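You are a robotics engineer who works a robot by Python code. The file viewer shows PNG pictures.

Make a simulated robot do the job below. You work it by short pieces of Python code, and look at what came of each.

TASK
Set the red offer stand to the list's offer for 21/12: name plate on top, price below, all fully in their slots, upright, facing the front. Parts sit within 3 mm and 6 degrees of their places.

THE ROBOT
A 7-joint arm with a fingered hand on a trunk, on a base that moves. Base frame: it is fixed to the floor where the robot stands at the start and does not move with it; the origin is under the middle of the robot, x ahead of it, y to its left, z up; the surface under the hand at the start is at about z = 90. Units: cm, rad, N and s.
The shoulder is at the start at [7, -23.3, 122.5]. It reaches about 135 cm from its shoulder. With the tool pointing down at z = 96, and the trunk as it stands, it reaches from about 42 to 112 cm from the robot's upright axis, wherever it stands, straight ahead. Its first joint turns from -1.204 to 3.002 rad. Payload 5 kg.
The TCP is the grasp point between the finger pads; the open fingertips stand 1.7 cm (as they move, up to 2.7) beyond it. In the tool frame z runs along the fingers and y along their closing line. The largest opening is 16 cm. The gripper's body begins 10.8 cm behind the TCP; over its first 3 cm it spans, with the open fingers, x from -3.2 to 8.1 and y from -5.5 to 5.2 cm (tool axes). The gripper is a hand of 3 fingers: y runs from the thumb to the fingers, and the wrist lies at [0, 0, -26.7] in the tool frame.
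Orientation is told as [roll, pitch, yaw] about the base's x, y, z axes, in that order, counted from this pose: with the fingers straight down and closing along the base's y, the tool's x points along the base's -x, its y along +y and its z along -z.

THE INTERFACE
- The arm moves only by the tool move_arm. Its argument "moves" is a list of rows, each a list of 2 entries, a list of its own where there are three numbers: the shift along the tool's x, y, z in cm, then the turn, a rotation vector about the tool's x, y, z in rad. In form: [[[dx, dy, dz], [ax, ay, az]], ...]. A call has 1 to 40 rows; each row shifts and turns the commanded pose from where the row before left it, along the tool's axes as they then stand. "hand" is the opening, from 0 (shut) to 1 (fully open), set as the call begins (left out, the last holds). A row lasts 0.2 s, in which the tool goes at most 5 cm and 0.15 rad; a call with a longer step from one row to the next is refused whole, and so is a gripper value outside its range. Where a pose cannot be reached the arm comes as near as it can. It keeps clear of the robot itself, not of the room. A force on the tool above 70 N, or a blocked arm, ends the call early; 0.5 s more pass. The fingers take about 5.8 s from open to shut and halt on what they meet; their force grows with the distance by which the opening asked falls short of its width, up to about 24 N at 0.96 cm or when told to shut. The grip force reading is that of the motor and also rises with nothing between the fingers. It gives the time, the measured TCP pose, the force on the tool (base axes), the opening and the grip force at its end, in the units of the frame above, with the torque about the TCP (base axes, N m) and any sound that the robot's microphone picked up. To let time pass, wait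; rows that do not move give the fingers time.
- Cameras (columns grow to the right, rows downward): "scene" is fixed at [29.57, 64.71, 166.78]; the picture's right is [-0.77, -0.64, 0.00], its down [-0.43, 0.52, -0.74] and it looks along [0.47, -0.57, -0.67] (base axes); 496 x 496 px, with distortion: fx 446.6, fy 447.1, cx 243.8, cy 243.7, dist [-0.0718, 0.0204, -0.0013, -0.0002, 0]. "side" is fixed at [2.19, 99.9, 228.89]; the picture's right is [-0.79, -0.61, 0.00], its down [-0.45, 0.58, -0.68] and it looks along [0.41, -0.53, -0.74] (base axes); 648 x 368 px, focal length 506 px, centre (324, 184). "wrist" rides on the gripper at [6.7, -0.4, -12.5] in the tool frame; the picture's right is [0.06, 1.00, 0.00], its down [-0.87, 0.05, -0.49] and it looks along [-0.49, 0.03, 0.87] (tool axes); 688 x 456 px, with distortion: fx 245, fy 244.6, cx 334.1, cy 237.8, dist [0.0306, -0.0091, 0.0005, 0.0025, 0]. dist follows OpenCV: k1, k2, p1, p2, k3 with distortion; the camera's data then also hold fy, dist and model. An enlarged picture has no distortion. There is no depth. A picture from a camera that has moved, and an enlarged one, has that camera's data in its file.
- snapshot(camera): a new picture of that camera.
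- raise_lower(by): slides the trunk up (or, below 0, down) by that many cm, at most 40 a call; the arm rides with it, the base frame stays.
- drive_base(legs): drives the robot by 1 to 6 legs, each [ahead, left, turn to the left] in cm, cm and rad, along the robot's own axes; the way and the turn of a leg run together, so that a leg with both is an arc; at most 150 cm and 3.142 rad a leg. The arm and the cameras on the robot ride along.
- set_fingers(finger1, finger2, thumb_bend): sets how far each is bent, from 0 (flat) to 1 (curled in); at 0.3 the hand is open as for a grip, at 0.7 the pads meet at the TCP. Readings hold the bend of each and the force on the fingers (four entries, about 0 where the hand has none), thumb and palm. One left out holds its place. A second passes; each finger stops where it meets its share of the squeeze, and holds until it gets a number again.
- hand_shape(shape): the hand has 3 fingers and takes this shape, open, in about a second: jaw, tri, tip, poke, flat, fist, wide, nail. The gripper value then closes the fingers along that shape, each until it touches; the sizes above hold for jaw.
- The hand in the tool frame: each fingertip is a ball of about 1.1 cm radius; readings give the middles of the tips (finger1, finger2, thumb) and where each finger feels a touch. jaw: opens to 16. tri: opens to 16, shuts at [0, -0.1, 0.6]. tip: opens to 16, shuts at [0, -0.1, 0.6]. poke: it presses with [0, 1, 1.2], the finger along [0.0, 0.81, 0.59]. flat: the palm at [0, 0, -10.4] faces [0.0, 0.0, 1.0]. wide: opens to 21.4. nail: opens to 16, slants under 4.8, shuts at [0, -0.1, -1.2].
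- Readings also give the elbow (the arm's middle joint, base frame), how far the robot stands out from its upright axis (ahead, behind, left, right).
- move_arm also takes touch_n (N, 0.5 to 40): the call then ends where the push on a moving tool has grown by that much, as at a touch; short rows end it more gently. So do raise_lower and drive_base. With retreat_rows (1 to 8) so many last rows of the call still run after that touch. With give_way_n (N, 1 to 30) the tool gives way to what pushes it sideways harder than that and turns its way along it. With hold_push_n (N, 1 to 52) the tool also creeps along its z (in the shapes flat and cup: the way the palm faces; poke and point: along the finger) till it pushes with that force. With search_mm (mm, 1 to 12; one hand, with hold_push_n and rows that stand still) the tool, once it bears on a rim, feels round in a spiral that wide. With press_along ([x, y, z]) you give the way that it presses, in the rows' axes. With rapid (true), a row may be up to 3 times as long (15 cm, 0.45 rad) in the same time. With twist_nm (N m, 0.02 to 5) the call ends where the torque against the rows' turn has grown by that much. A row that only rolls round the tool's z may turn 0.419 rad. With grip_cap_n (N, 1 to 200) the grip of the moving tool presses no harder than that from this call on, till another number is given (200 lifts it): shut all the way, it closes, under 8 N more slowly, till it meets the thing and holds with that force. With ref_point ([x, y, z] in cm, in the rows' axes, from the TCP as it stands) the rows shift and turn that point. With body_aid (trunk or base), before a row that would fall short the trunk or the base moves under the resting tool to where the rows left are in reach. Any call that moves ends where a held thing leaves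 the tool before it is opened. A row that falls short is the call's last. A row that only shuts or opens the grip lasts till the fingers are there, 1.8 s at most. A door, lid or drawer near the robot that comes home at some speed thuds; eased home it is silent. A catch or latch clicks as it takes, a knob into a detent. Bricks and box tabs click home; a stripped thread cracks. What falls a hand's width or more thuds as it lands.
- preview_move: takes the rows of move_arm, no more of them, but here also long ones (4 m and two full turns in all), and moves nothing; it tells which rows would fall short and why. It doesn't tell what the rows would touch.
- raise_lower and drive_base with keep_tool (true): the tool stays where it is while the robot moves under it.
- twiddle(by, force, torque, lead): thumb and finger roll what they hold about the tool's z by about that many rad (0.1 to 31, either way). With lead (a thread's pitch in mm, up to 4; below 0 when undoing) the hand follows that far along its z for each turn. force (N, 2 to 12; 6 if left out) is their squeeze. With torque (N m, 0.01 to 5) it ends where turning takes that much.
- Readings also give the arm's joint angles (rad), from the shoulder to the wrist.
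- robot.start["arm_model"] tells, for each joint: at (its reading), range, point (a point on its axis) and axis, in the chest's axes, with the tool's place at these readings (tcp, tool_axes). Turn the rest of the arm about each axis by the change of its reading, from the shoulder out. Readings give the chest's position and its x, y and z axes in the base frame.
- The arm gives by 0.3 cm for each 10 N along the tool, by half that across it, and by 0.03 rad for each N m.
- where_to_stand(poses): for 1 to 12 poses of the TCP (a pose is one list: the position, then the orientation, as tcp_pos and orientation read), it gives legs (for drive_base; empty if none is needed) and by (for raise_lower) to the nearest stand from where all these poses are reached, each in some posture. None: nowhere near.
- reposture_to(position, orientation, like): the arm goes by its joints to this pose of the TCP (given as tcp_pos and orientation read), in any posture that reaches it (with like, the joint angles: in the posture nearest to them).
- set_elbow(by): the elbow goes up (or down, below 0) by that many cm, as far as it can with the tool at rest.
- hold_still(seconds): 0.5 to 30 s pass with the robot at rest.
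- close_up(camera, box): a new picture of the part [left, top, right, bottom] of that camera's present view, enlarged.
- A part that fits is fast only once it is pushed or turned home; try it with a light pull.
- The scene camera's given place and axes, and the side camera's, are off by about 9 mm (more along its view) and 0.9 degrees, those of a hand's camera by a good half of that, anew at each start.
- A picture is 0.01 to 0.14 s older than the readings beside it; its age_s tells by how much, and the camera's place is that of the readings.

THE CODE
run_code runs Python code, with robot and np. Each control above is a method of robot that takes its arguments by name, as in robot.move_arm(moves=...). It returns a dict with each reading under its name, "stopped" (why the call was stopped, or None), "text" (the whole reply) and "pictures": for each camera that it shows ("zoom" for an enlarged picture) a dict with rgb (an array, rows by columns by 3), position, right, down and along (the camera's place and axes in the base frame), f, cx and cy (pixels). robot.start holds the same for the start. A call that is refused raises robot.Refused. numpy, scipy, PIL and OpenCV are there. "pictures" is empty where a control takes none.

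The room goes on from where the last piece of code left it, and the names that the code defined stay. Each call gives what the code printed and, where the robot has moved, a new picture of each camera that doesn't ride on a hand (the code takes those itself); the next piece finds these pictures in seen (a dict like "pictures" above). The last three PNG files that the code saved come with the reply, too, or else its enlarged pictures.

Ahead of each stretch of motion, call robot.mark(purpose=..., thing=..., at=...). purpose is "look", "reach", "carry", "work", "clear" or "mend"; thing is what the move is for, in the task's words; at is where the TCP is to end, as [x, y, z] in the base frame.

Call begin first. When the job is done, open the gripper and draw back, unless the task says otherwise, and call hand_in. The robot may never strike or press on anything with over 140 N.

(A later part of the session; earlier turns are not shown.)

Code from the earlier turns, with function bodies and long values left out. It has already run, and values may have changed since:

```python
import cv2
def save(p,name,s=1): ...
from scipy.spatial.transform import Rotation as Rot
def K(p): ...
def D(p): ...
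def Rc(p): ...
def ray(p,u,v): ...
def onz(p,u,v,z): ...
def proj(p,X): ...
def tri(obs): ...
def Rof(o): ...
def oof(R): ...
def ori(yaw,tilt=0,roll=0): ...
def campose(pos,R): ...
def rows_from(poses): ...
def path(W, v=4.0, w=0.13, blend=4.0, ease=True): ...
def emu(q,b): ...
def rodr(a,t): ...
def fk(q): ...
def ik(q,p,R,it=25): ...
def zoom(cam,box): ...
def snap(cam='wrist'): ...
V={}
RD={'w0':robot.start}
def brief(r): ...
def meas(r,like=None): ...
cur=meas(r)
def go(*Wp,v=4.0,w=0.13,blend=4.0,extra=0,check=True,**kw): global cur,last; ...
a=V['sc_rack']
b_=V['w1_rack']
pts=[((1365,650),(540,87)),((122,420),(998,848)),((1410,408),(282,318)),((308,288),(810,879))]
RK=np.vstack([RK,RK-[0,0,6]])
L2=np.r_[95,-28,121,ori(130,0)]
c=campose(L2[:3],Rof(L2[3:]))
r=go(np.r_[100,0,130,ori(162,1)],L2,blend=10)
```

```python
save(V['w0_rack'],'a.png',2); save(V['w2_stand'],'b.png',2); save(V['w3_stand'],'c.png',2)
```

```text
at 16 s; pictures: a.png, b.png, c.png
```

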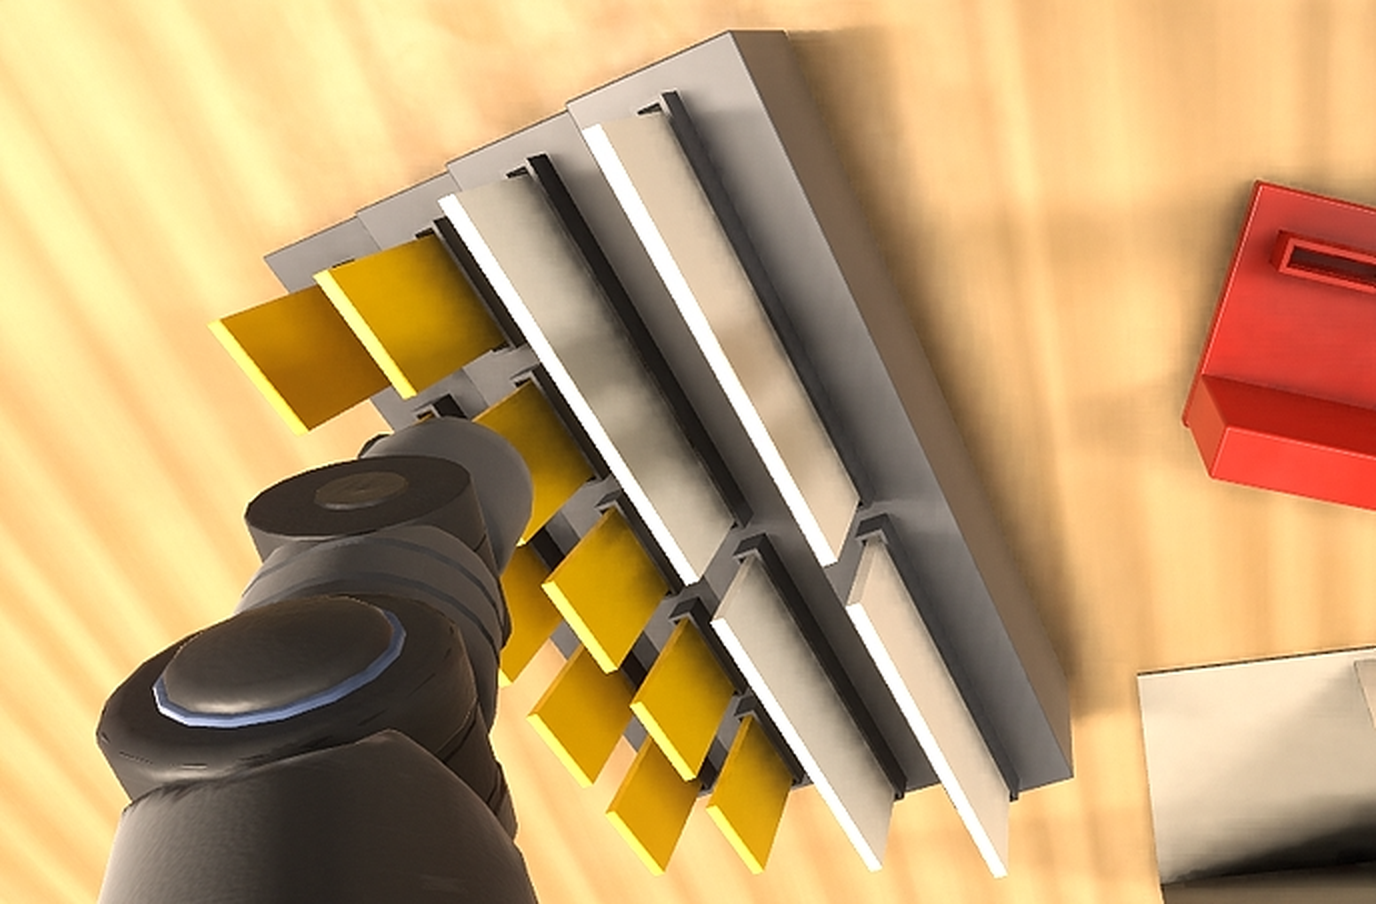

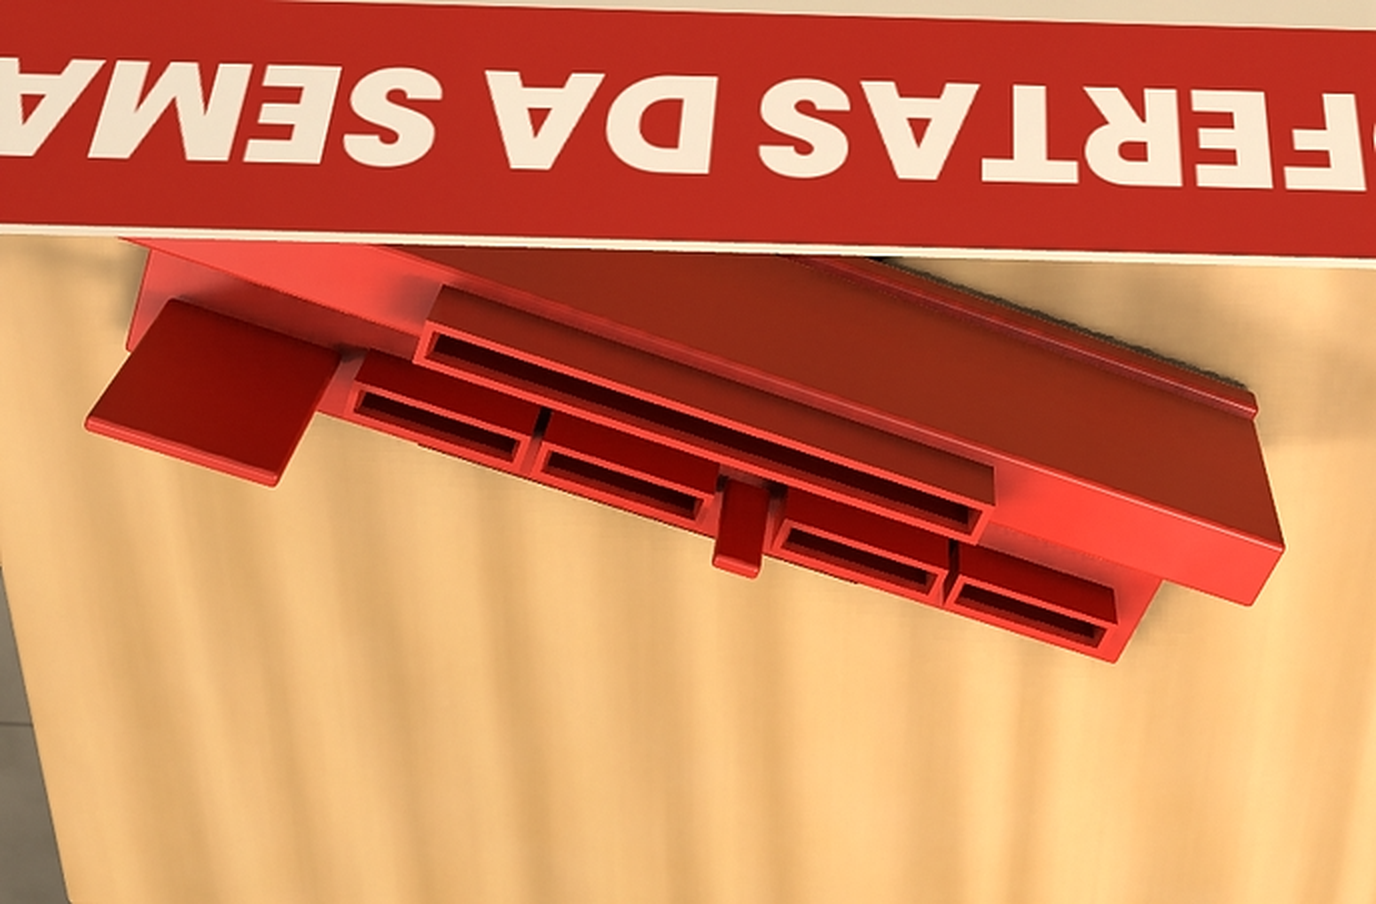

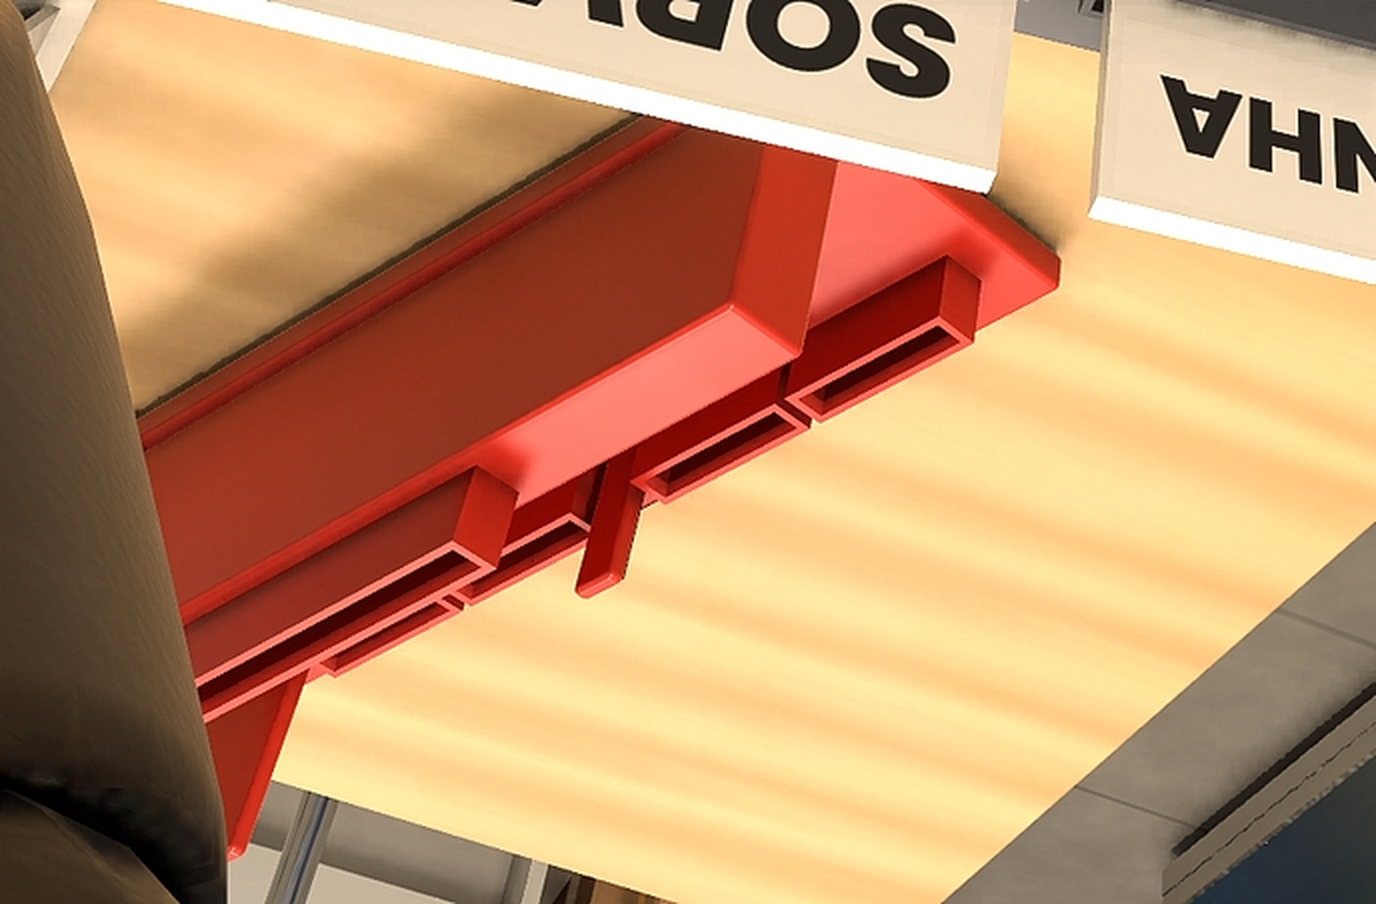

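```python
save(V['sd_rack'],'d.png',2); save(V['sd_stand'],'e.png',2); save(V['w2_rack'],'f.png',2)
for k in ['w0','w1','w2','w3']:
    r=RD[k]; R=Rof(r['orientation']); p=V[k]
    print(k,R.T@(p['position']-np.array(r['tcp_pos'])),(Rc(p)@R).round(4).tolist())
```

```text
w0 [  6.657  -0.445 -12.538] [[0.0614, 0.9982, 0.0005], [-0.8695, 0.0538, -0.491], [-0.4901, 0.0297, 0.8712]]
w1 [  6.49   -0.312 -12.391] [[0.0618, 0.9981, 0.0004], [-0.8702, 0.0541, -0.4896], [-0.4887, 0.0299, 0.872]]
w2 [  6.924  -0.459 -12.408] [[0.0618, 0.9981, 0.0005], [-0.869, 0.0542, -0.4918], [-0.4909, 0.0301, 0.8707]]
w3 [  6.837  -0.417 -12.384] [[0.0622, 0.9981, -0.0015], [-0.8685, 0.0534, -0.4928], [-0.4917, 0.0318, 0.8702]]
at 16 s; pictures: d.png, e.png, f.png
```

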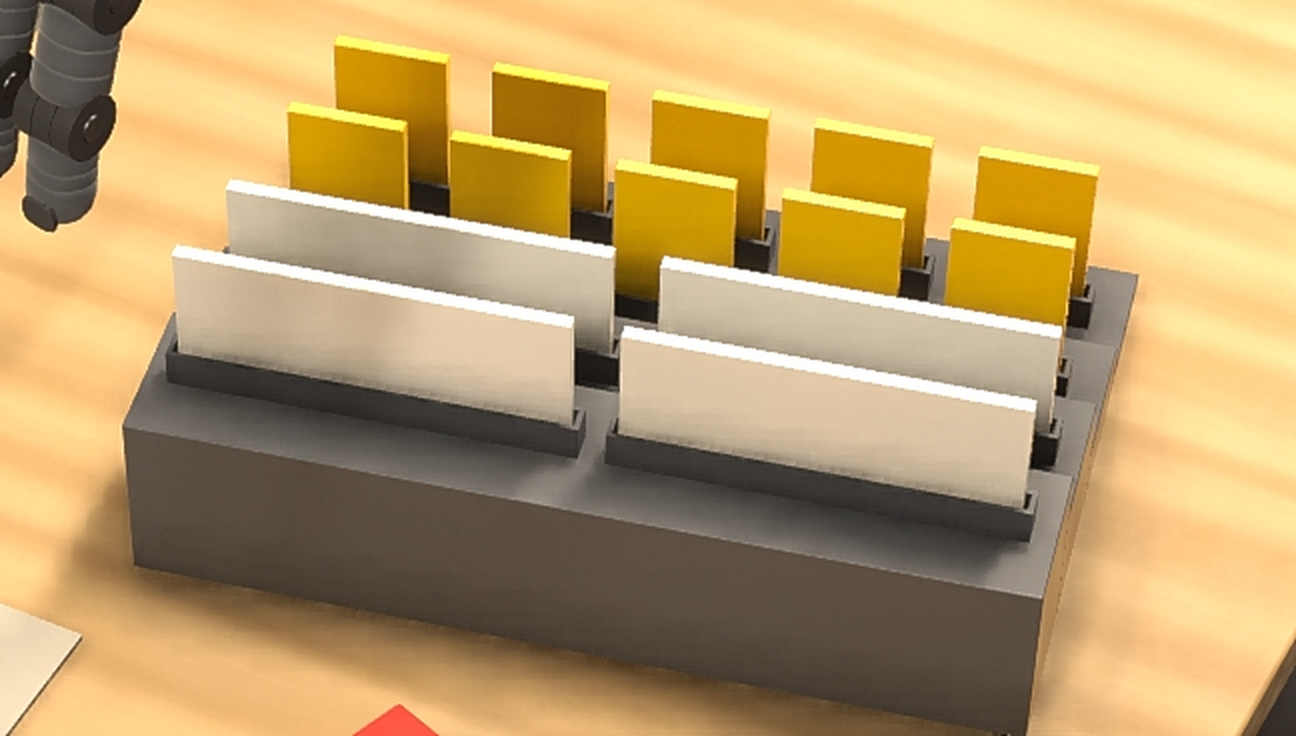

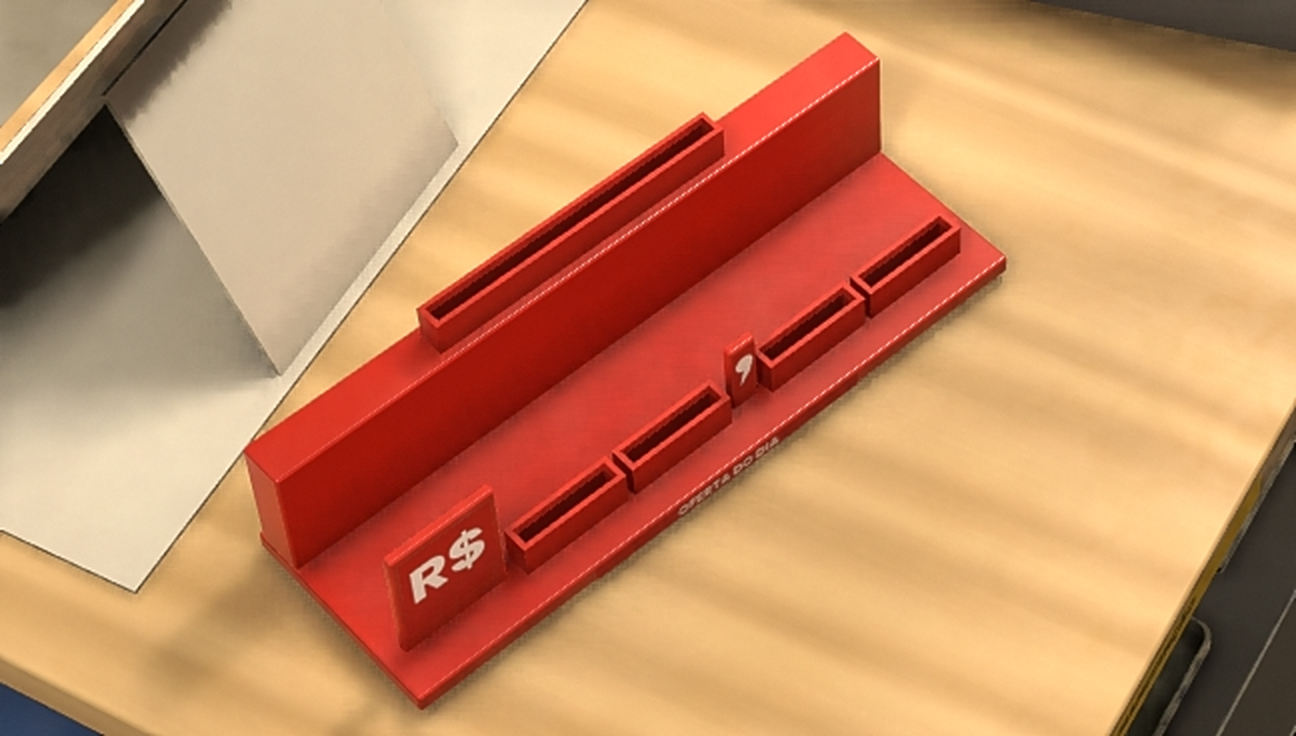

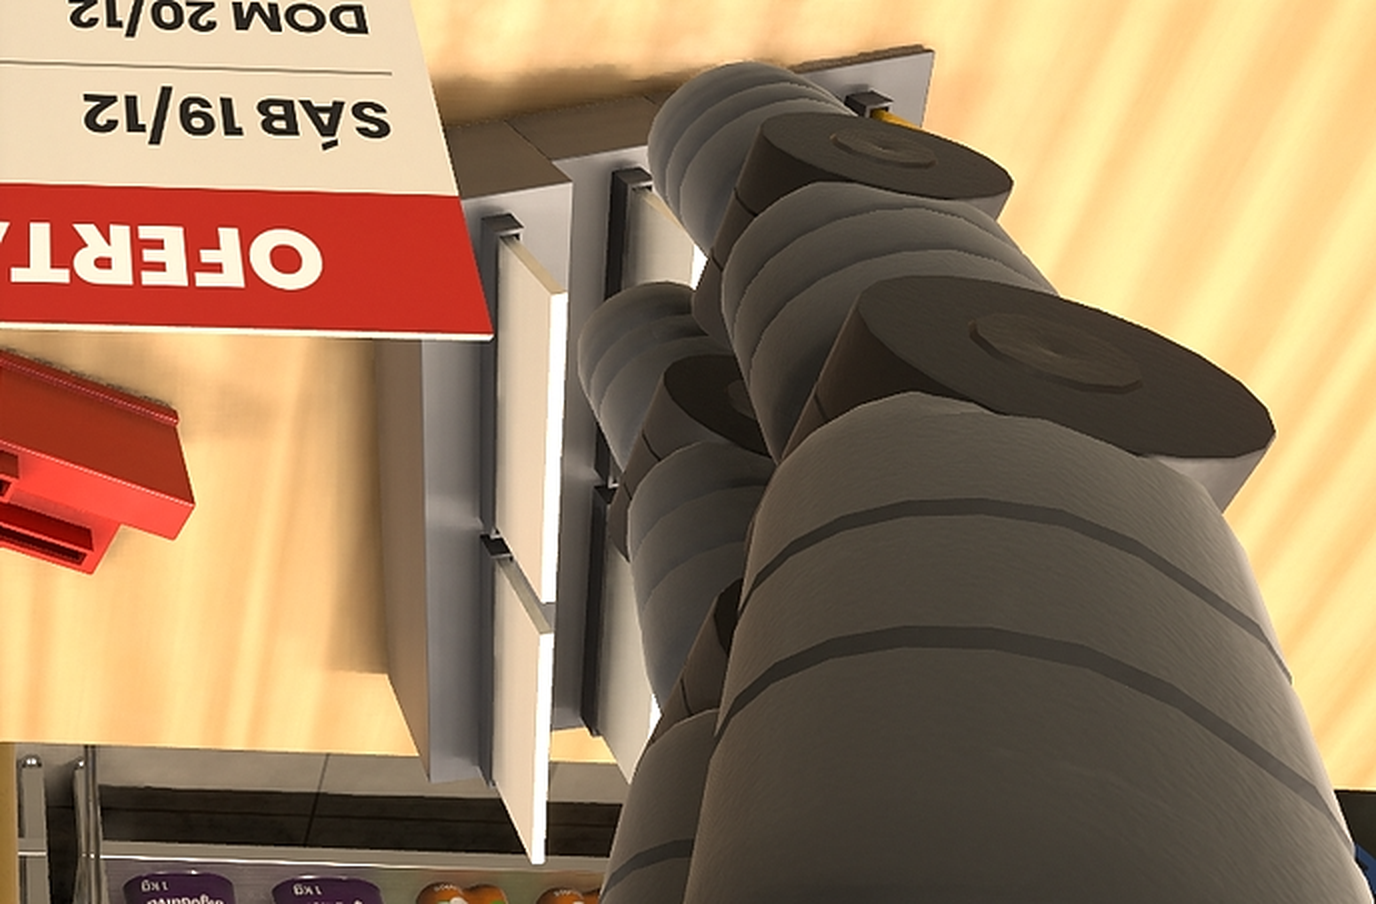

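```python
from scipy.optimize import least_squares
OB=[]  # (view key, kind, id, end, side, u, v)
def addS(key,s,d):
    for n,L in d.items():
        for (e,sd_,u,v) in L: OB.append((key,'S',n,e,sd_,u/s,v/s))
def addP(key,s,d):
    for n,L in d.items():
        for (e,u,v) in L: OB.append((key,'P',n,e,0,u/s,v/s))
addS('w1_stand',2,dict(D=[(-1,1,178,185),(1,1,376,235),(1,-1,365,292),(-1,-1,169,244)],C=[(-1,1,388,238),(1,1,584,287),(1,-1,571,342),(-1,-1,379,294)],B=[(-1,1,665,307),(1,1,851,354),(1,-1,836,407),(-1,-1,651,361)],A=[(-1,1,864,357),(1,1,1047,402),(1,-1,1028,453),(-1,-1,848,410)],N=[(-1,1,394,563),(1,1,960,693),(1,-1,942,744),(-1,-1,383,619)]))
addS('w0_slots',2,dict(D=[(-1,1,146,214),(1,1,396,271),(1,-1,370,337),(-1,-1,124,282)],C=[(-1,1,413,275),(1,1,654,331),(1,-1,623,393),(-1,-1,386,341)],B=[(-1,1,755,355),(1,1,986,408),(1,-1,951,469)],A=[(-1,1,1002,412),(1,1,1225,464),(1,-1,1187,522),(-1,-1,967,472)],N=[(-1,1,462,735),(-1,-1,433,796)]))
addS('sc_stand',3,dict(N=[(-1,-1,897,320),(-1,1,929,346),(1,1,418,642),(1,-1,391,610)],D=[(-1,-1,1272,504),(-1,1,1303,528),(1,1,1156,621),(1,-1,1126,593)],C=[(-1,-1,1116,601),(-1,1,1145,629),(1,1,988,733),(1,-1,961,705)],B=[(-1,-1,888,753),(-1,1,917,783),(1,1,744,896),(1,-1,716,865)],A=[(-1,-1,704,873),(-1,1,732,906),(1,1,548,1026),(1,-1,521,991)]))
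addS('w2_stand',2,dict(N=[(1,-1,427,320),(1,1,414,361),(-1,-1,995,505),(-1,1,976,544)],A=[(1,-1,355,383),(-1,-1,531,438)],B=[(1,-1,544,441),(-1,-1,715,494)],C=[(1,-1,785,518),(-1,-1,947,570)],D=[(1,-1,958,574),(-1,-1,1118,625)]))
addS('w3_stand',2,dict(N=[(-1,-1,454,540),(-1,1,496,568)],D=[(-1,-1,938,317),(-1,1,974,341),(1,-1,785,399),(1,1,818,421)],C=[(-1,-1,777,403),(-1,1,811,426),(1,-1,632,482),(1,1,665,503)],B=[(-1,-1,571,513)],A=[(-1,1,464,608)]))
addS('sd_stand',2,dict(N=[(-1,-1,703,112),(-1,1,724,128),(1,1,436,328),(1,-1,417,310)],D=[(-1,-1,941,213),(-1,1,960,228),(1,1,869,294),(1,-1,851,279)],C=[(-1,-1,845,284),(-1,1,864,300),(1,1,772,367)],B=[(-1,-1,711,381),(-1,1,730,398),(1,1,632,469),(1,-1,614,453)],A=[(-1,-1,607,457),(-1,1,626,475),(1,1,524,549),(1,-1,506,531)]))
def two(d): return {k:[(1,a,b),(-1,c,e)] for k,(a,b,c,e) in d.items()}
addP('sc_rack',3,two({'5':(379,232,528,256),'4':(588,267,741,292),'3':(803,304,959,330),'2':(1022,343,1181,370),'1':(1248,382,1411,409),'0':(307,288,463,314),'9':(527,327,687,354),'8':(752,368,916,396),'7':(982,409,1150,437),'6':(1219,451,1391,481),'P':(211,366,745,461),'CV':(814,477,1384,579),'S':(121,423,685,525),'CS':(758,541,1364,654)}))
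addP('w3_rack',2,two({'5':(327,157,472,202),'4':(527,223,664,265),'3':(712,283,842,324),'2':(888,341,1010,380),'1':(1055,396,1168,432),'0':(277,350,416,390),'9':(470,407,601,445),'8':(651,460,777,496),'7':(823,511,941,545),'6':(984,559,1096,590),'P':(219,516,633,625),'CV':(679,639,1035,733),'S':(170,693,577,788),'CS':(624,799,975,880)}))
addP('sd_rack',2,two({'5':(336,39,448,58),'4':(494,66,608,85),'3':(654,94,770,113),'2':(816,122,934,141),'1':(980,150,1099,169),'0':(290,106,406,125),'9':(452,134,570,154),'8':(617,163,737,183),'7':(784,192,905,213),'6':(953,222,1075,242),'P':(228,185,614,251),'CV':(662,261,1061,330),'S':(175,250,573,320),'CS':(623,331,1035,405)}))
addP('w1_rack',2,two({'1':(366,431,281,319),'2':(476,568,402,473),'3':(573,690,506,607),'6':(445,379,358,257),'7':(555,529,479,424),'8':(651,660,585,570),'CV':(701,556,447,173),'P':(908,863,728,596),'CS':(796,514,538,88),'S':(1000,848,824,558)}))
addP('w1_rack',2,{'4':[(-1,598,725)],'9':[(-1,678,697)],'0':[(1,812,879)]})
addP('w0_rack',2,two({'1':(302,432,214,323),'4':(589,785,532,715),'5':(660,873,611,811),'6':(410,395,320,273),'8':(612,671,547,585),'9':(690,779,636,705),'0':(759,871,711,807),'CV':(692,583,446,198),'P':(877,869,718,622),'CS':(830,564,591,127),'S':(1000,876,853,604)}))
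addP('w2_rack',2,two({'S':(559,293,548,601),'CS':(546,633,537,862)}))
ROW={**{k:0 for k in '12345'},**{k:1 for k in '67890'},'CV':2,'P':2,'CS':3,'S':3}
CT=np.array([6.7,-.42,-12.48]); u_,_,vt=np.linalg.svd(np.array([[.0617,.9981,0],[-.8693,.0538,-.4913],[-.4903,.0303,.871]])); CR=u_@vt
def orth(M): u,_,vt=np.linalg.svd(M); return u@vt
def toolpose(k):
    p=V[k]; r=RD[k]; Ra=orth(Rc(p)).T@CR; Rb=Rof(r['orientation']); R=orth(Ra+Rb)
    return (np.array(p['position'])-R@CT+np.array(r['tcp_pos']))/2,R
PR=dict(he=np.zeros(6),sc=np.zeros(6),sd=np.zeros(6),st=np.array([78,29,np.radians(80)]),sn=np.array([8.5,.8,99.]),sg=np.array([3,7.5,93,9,2.6,-6,-12.5]),rk=np.array([np.radians(23),2.5,8.]),rz=np.array([101.,104,105,107]))
for k in ROW: PR['p'+k]=np.array([80.,-10])
TP={}
def addview(k): TP[k]=toolpose(k); PR['v'+k]=np.zeros(6)
for k in ['w0','w1','w2','w3']: addview(k)
def tool(k,P=None):
    P=P or PR; t,R=TP[k]; d=P['v'+k]; return t+d[:3],Rot.from_rotvec(d[3:]).as_matrix()@R
def campos(k,P):
    if k[0]=='w':
        t,R=tool(k,P); h=P['he']; return t+R@(CT+h[:3]),Rot.from_rotvec(h[3:]).as_matrix()@CR@R.T
    p=V[k]; h=P[k]; return p['position']+h[:3],Rot.from_rotvec(h[3:]).as_matrix()@orth(Rc(p))
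def cal(key,P=None,pic=None):
    p=dict(pic if pic is not None else V[key]); o,R=campos(key.split('_')[0],P or PR); p.update(position=o,right=R[0],down=R[1],along=R[2]); return p
def slot(n,P=None):
    P=P or PR; x,y,a=P['st']; u=np.array([np.cos(a),np.sin(a),0]); f=np.array([-np.sin(a),np.cos(a),0])
    if n=='N': return np.array([x,y,P['sn'][2]]),u,f,P['sn'][0],P['sn'][1]
    g=P['sg']; return np.array([x,y,g[2]])+f*g[1]+u*g[3+'ABCD'.index(n)],u,f,g[0],P['sn'][1]
def plate(n,P=None):
    P=P or PR; a=P['rk'][0]; u=np.array([np.cos(a),np.sin(a),0]); f=np.array([np.sin(a),-np.cos(a),0])
    return np.r_[P['p'+n],P['rz'][ROW[n]]],u,f,P['rk'][1 if ROW[n]<2 else 2],.25
def pt(kind,n,e,s,P=None):
    c,u,f,L,W=(slot if kind=='S' else plate)(n,P); return c+u*e*L+f*s*W
def solve(verbose=True):
    ks=list(PR); ix=np.cumsum([0]+[len(PR[k]) for k in ks])
    un=lambda x:{k:x[ix[i]:ix[i+1]] for i,k in enumerate(ks)}
    uv=np.array([o[5:7] for o in OB]); vk=[o[0].split('_')[0] for o in OB]; vs=sorted(set(vk)); vi=np.array([vs.index(k) for k in vk])
    fc=np.array([[V[o[0]]['f'],V[o[0]].get('fy',V[o[0]]['f']),V[o[0]]['cx'],V[o[0]]['cy']] for o in OB])
    ids=sorted(set(o[1:3] for o in OB)); oi=np.array([ids.index(o[1:3]) for o in OB]); es=np.array([o[3:5] for o in OB],float)
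    def res(x,raw=False):
        P=un(x); C=[campos(k,P) for k in vs]; O=np.array([c[0] for c in C])[vi]; R=np.array([c[1] for c in C])[vi]
        G=[(slot if k=='S' else plate)(n,P) for k,n in ids]
        X=np.array([g[0] for g in G])[oi]+np.array([g[1]*g[3] for g in G])[oi]*es[:,:1]+np.array([g[2]*g[4] for g in G])[oi]*es[:,1:]
        Xc=np.einsum('nij,nj->ni',R,X-O); e=Xc[:,:2]/Xc[:,2:]*fc[:,:2]+fc[:,2:]-uv
        if raw: return e
        pr=[P['he']/np.r_[[.4]*3,[.008]*3],P['sc']/np.r_[[1]*3,[.016]*3],P['sd']/np.r_[[1]*3,[.016]*3]]+[P['v'+k]/np.r_[[.06]*3,[.001]*3] for k in TP]
        return np.r_[e.ravel()/.6,np.concatenate(pr)]
    s=least_squares(res,np.concatenate([PR[k] for k in ks]),x_scale='jac',loss='soft_l1',f_scale=2.5)
    PR.update(un(s.x)); e=res(s.x,True); sg=un(np.sqrt(np.diag(np.linalg.pinv(s.jac.T@s.jac))))
    if verbose:
        for k in sorted(set(o[0] for o in OB)): m=np.array([o[0]==k for o in OB]); print(k,m.sum(),np.sqrt((e[m]**2).mean()).round(2),np.abs(e[m]).max().round(2))
        for k in ks: print(k,PR[k],'+-',sg[k])
solve()
```

```text
sc_rack 28 0.25 0.66
sc_stand 20 0.61 2.3
sd_rack 28 0.28 0.65
sd_stand 19 0.6 1.41
w0_rack 22 0.4 0.77
w0_slots 17 0.39 0.98
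w1_rack 23 0.42 0.83
w1_stand 20 0.39 0.98
w2_rack 4 0.28 0.57
w2_stand 12 0.5 1.44
w3_rack 28 0.44 1.19
w3_stand 12 0.6 1.41
he [ 0.113  0.101 -0.095  0.001  0.001 -0.012] +- [0.073 0.077 0.353 0.001 0.001 0.002]
sc [-0.443 -1.024 -0.477  0.012 -0.005  0.01 ] +- [0.198 0.19  0.371 0.001 0.002 0.002]
sd [ 0.274  0.306  0.155 -0.005 -0.002 -0.002] +- [0.323 0.308 0.437 0.001 0.002 0.002]
st [77.606 29.038  1.408] +- [0.06  0.059 0.002]
sn [  8.445   0.727 100.242] +- [0.019 0.004 0.368]
sg [  2.946   7.8    93.109   7.487   1.196  -7.233 -13.517] +- [0.007 0.019 0.372 0.022 0.015 0.02  0.029]
rk [0.403 2.491 7.998] +- [0.002 0.007 0.017]
rz [ 99.031 101.03  102.505 105.008] +- [0.369 0.367 0.366 0.365]
p1 [ 73.087 -28.24 ] +- [0.09  0.083]
p2 [ 79.536 -25.476] +- [0.082 0.076]
p3 [ 85.984 -22.754] +- [0.075 0.071]
p4 [ 92.406 -20.026] +- [0.07  0.069]
p5 [ 98.832 -17.277] +- [0.068 0.07 ]
p6 [ 70.438 -21.975] +- [0.081 0.076]
p7 [ 76.886 -19.244] +- [0.073 0.068]
p8 [ 83.341 -16.522] +- [0.065 0.061]
p9 [ 89.787 -13.779] +- [0.059 0.059]
p0 [ 96.19  -11.054] +- [0.058 0.059]
pCV [ 72.408 -13.757] +- [0.067 0.064]
pP [88.983 -6.734] +- [0.05 0.05]
pCS [69.748 -7.487] +- [0.061 0.061]
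pS [86.33  -0.484] +- [0.043 0.043]
vw0 [-0.01   0.019 -0.052 -0.     0.     0.001] +- [0.048 0.048 0.039 0.001 0.001 0.001]
vw1 [ 0.009 -0.005 -0.012 -0.001  0.    -0.001] +- [0.051 0.05  0.043 0.001 0.001 0.001]
vw2 [-0.02  -0.002  0.024 -0.001 -0.    -0.   ] +- [0.057 0.056 0.045 0.001 0.001 0.001]
vw3 [ 0.022 -0.009  0.041  0.     0.001 -0.   ] +- [0.057 0.055 0.044 0.001 0.001 0.001]
at 16 s; pictures: none, as the robot has not moved
```

```python
def vert(p,X,u,v):
    o,d=ray(p,u,v); t=((X-o)[:2]@d[:2])/(d[:2]@d[:2]); return (o+t*d)[2]
c=cal('sc_stand')
print('D base',vert(c,pt('S','D',-1,1),1301/3,570/3),vert(c,pt('S','A',1,1),558/3,1068/3),vert(c,pt('S','B',-1,1),921/3,824/3))
print('N base',vert(c,pt('S','N',-1,1),931/3,393/3),vert(c,pt('S','N',1,1),429/3,689/3))
def rk(X):
    c0,u,f,_,_=plate('3'); d=X-c0; return np.array([d@u,d@f,X[2]])
c1=cal('sc_rack');c2=cal('w0_rack');c3=cal('w1_rack');c4=cal('w3_rack');c5=cal('sd_rack')
for nm,ob in dict(top_back=[(c1,1361/3,946/3),(c2,729/2,31/2),(c3,691/2,45/2)],bot_back=[(c1,1316/3,1164/3),(c2,785/2,32/2),(c3,787/2,83/2)],front=[(c1,1442/3,583/3),(c2,264/2,257/2),(c4,1172/2,283/2)],s2=[(c2,356/2,212/2),(c4,1108/2,424/2),(c5,1118/2,348/2)],s3=[(c2,446/2,162/2),(c3,420/2,249/2),(c5,1094/2,403/2)],s4=[(c2,566/2,103/2),(c5,1071/2,477/2)]).items():
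    X,e=tri(ob); print(nm,rk(X),np.round(e,2))
c=cal('w1_stand')
def sl(n,X):
    c0,u,f,_,_=slot(n); d=X-c0; return np.array([d@u,d@f,X[2]])
for uv in [(185,196),(365,242),(357,282),(180,237)]: print(sl('D',onz(c,uv[0]/2,uv[1]/2,93.1)))
for uv in [(402,577),(948,701),(936,734),(394,611)]: print(sl('N',onz(c,uv[0]/2,uv[1]/2,100.24)))
im=V['w1_stand']['rgb'][80:180,75:300]; save(im,'a.png',6)
V['w3_f']=zoom('wrist',[110,150,560,448])
c=cal('w3_f'); t,R=tool('w3'); im=cv2.resize(c['rgb'],None,fx=2,fy=2,interpolation=cv2.INTER_CUBIC)
def ball(im,c,X,rad,s):
    d=X-c['position']; L=np.linalg.norm(d); d/=L; a=np.cross(d,[0.1,0.3,1]); a/=np.linalg.norm(a); b=np.cross(d,a); rr=rad/np.sqrt(1-(rad/L)**2)
    for q in proj(c,[X+rr*(a*np.cos(h)+b*np.sin(h)) for h in np.linspace(0,6.28,40)])*s: cv2.circle(im,(int(q[0]),int(q[1])),1,(0,255,0),-1)
for f in RD['w3']['fingertips']: ball(im,c,t+R@np.array(f),1.1,2)
save(im,'b.png'); save(V['w3_a'],'c.png',2)
```

```text
D base 90.9272189955835 91.15965678194692 91.07099136727072
N base 98.24279592286605 98.32836052914811
top_back [-18.408 -23.753  98.213] [0.02 0.02 0.01]
bot_back [-18.394 -23.844  90.172] [0.03 0.06 0.04]
front [-18.487   3.358  90.475] [0.01 0.02 0.02]
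s2 [-18.486  -3.394  92.354] [0.02 0.05 0.03]
s3 [-18.269  -6.86   93.221] [1.83 2.39 0.65]
s4 [-18.398 -17.137  98.243] [0.05 0.05]
[-2.703  0.531 93.1  ]
[ 2.649  0.5   93.1  ]
[ 2.631 -0.556 93.1  ]
[-2.684 -0.518 93.1  ]
[ -8.15    0.464 100.24 ]
[  8.164   0.468 100.24 ]
[  8.17  -0.5  100.24]
[ -8.173  -0.473 100.24 ]
at 16 s; pictures: a.png, b.png, c.png
```

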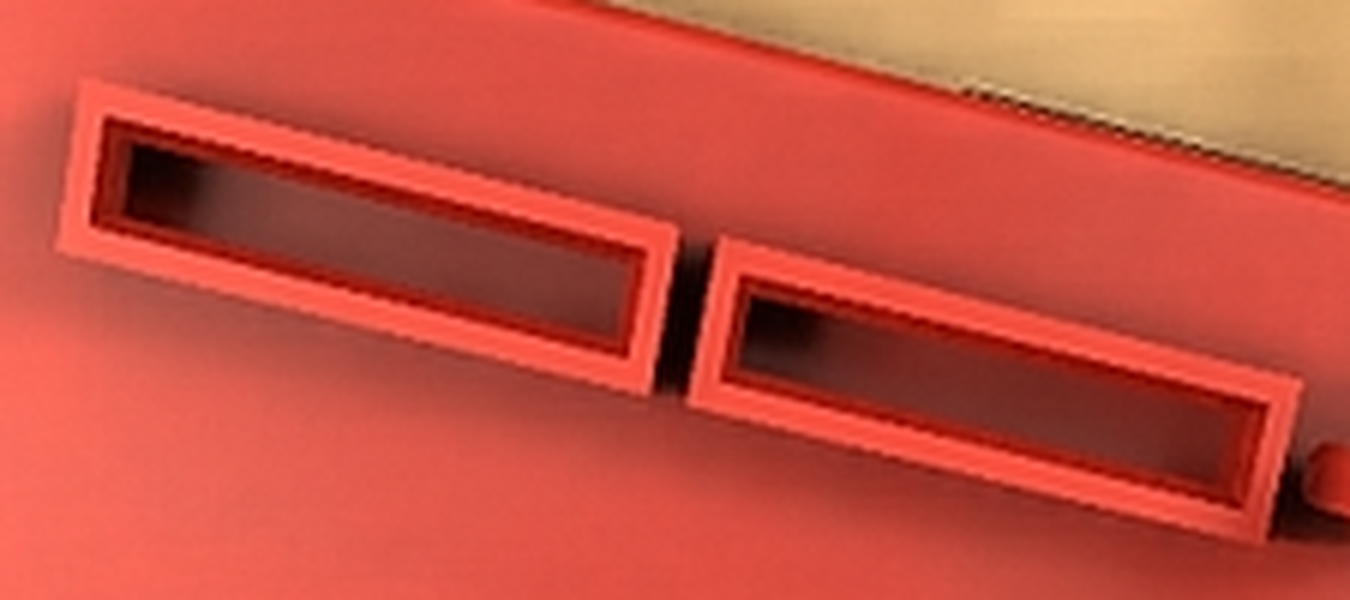

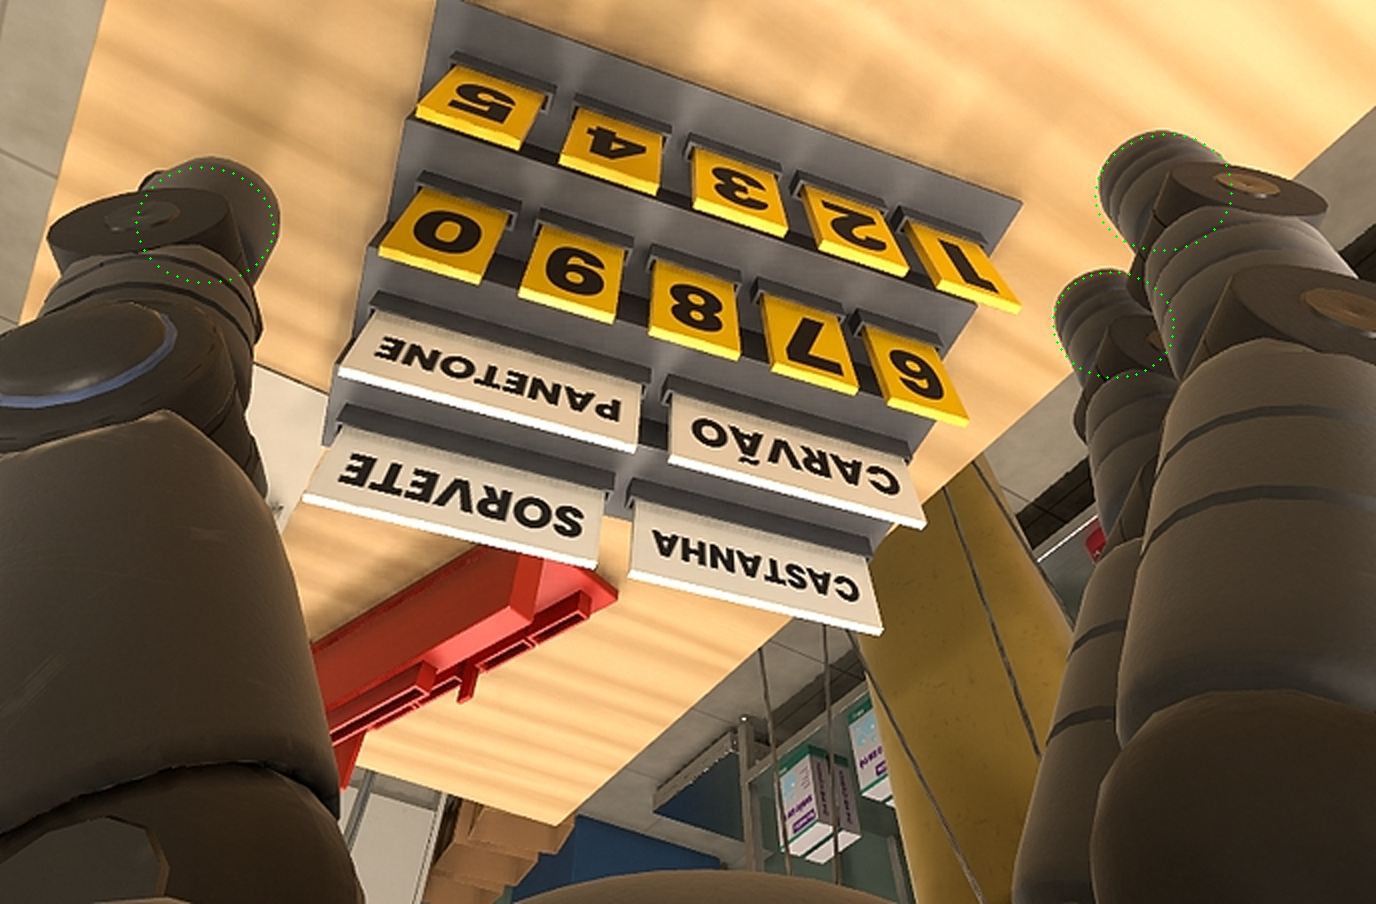

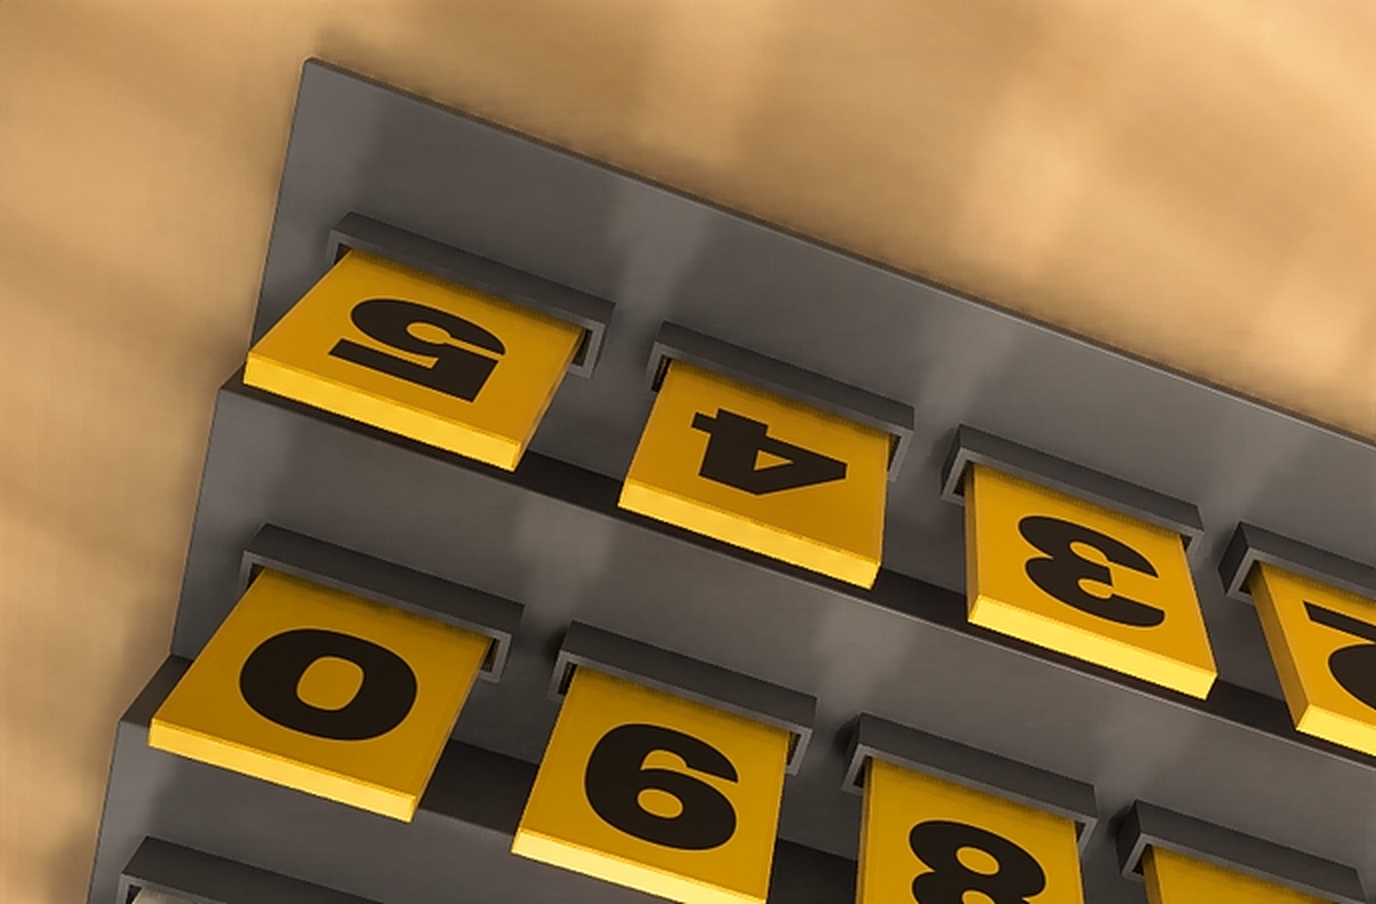

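```python
c=cal('w3_a')
for uv in [(248,351),(244,383),(518,441),(514,471),(624,478),(619,506),(878,563),(872,589)]: print(rk(onz(c,uv[0]/2,uv[1]/2,99.03)))
YR=np.degrees(PR['rk'][0])+180
cP=plate('P')[0]
robot.mark(purpose='reach',thing='PANETONE name plate',at=[float(cP[0]),float(cP[1]),101.0])
r=go(np.r_[cP[0]+.5,cP[1]-1.5,115,ori(YR-5)],np.r_[cP[:2],108,ori(YR)],v=1.8,w=.08,hand=0.16)
print(r['text'])
```

```text
[16.52   0.368 99.03 ]
[16.486 -0.252 99.03 ]
[11.553  0.353 99.03 ]
[11.484 -0.243 99.03 ]
[ 9.526  0.315 99.03 ]
[ 9.469 -0.255 99.03 ]
[ 4.52   0.294 99.03 ]
[ 4.455 -0.258 99.03 ]
t 20.1 stop None pos [88.89, -6.84, 108.21] ori [  -0.06   -0.11 -157.22] F [0.9, -1.0, -0.2] T [-0.01, -0.04, 0.0] open 2.54 grip 0.1
   err [-0.093 -0.106  0.21 ] [-0.057 -0.115 -0.289] 20 rows
time: 20.1
tcp_pos: [88.89, -6.84, 108.21]
orientation: [-0.001, -0.002, -2.744]
wrist_force: [0.9, -1.0, -0.2]
wrist_torque: [-0.01, -0.04, 0.0]
opening: 2.54
grip_force: 0.1
shape: jaw
bend: [0.64, 0.64, 0.64]
finger forces: [0.1, 0.0, 0.0, 0.0, 0.1, 0.0]
fingertips: [[1.55, 2.38, 0.61], [-1.52, 2.22, 0.62], [0.0, -2.56, 0.45]]
joint angles: [2.054, 0.595, -2.199, 1.749, -1.168, 0.326, -2.447]
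elbow: [59.65, -34.88, 158.89]
joints allow a turn about the tool's z of: [5.411, -0.524]
trunk travel left (down, up): [-77.5, 16.5]
robot x, y, heading: [8.85, 16.82, -0.004]
stands out: [88.3, 28.0, 28.0, 62.8]
chest position: [9.71, 16.59, 138.43]
chest axes: [[1.0, -0.0024, -0.0049], [0.0024, 1.0, 0.0037], [0.0049, -0.0037, 1.0]]
at 20 s; pictures: scene, side
```

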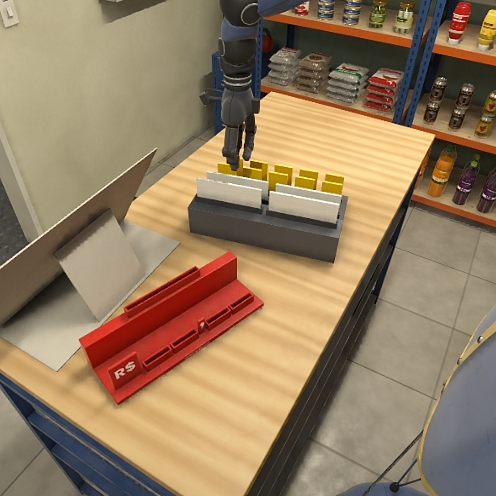

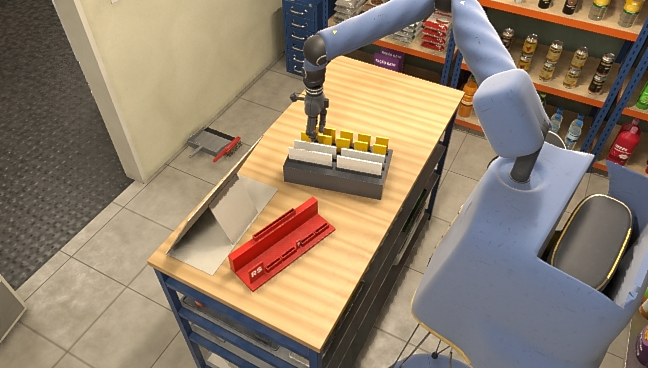

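```python
def newview(k,r=None):
    V[k]=snap(); RD[k]=r or last; addview(k)
def up(c,s=2): return cv2.resize(np.ascontiguousarray(c['rgb']),None,fx=s,fy=s,interpolation=cv2.INTER_CUBIC)
def poly(im,c,X,s=2,col=(0,255,0),closed=True):
    q=proj(c,X)*s-.5
    cv2.polylines(im,[np.round(q*16).astype(np.int32)],closed,col,1,cv2.LINE_AA,4)
def rect(kind,n): return np.array([pt(kind,n,e,s*(1.2 if kind=='P' else 1)) for e,s in [(-1,-1),(-1,1),(1,1),(1,-1)]])
newview('w4'); save(V['w4'],'a.png',2)
V['w4_a']=zoom('wrist',[130,60,540,332]); c=cal('w4_a'); im=up(c)
for n in ROW: poly(im,c,rect('P',n))
t,R=tool('w4')
for f in RD['w4']['fingertips']: ball(im,c,t+R@np.array(f),1.1,2)
save(im,'b.png')
save(zoom('scene',[180,80,310,210]),'c.png',2)
```

```text
at 20 s; pictures: a.png, b.png, c.png
```

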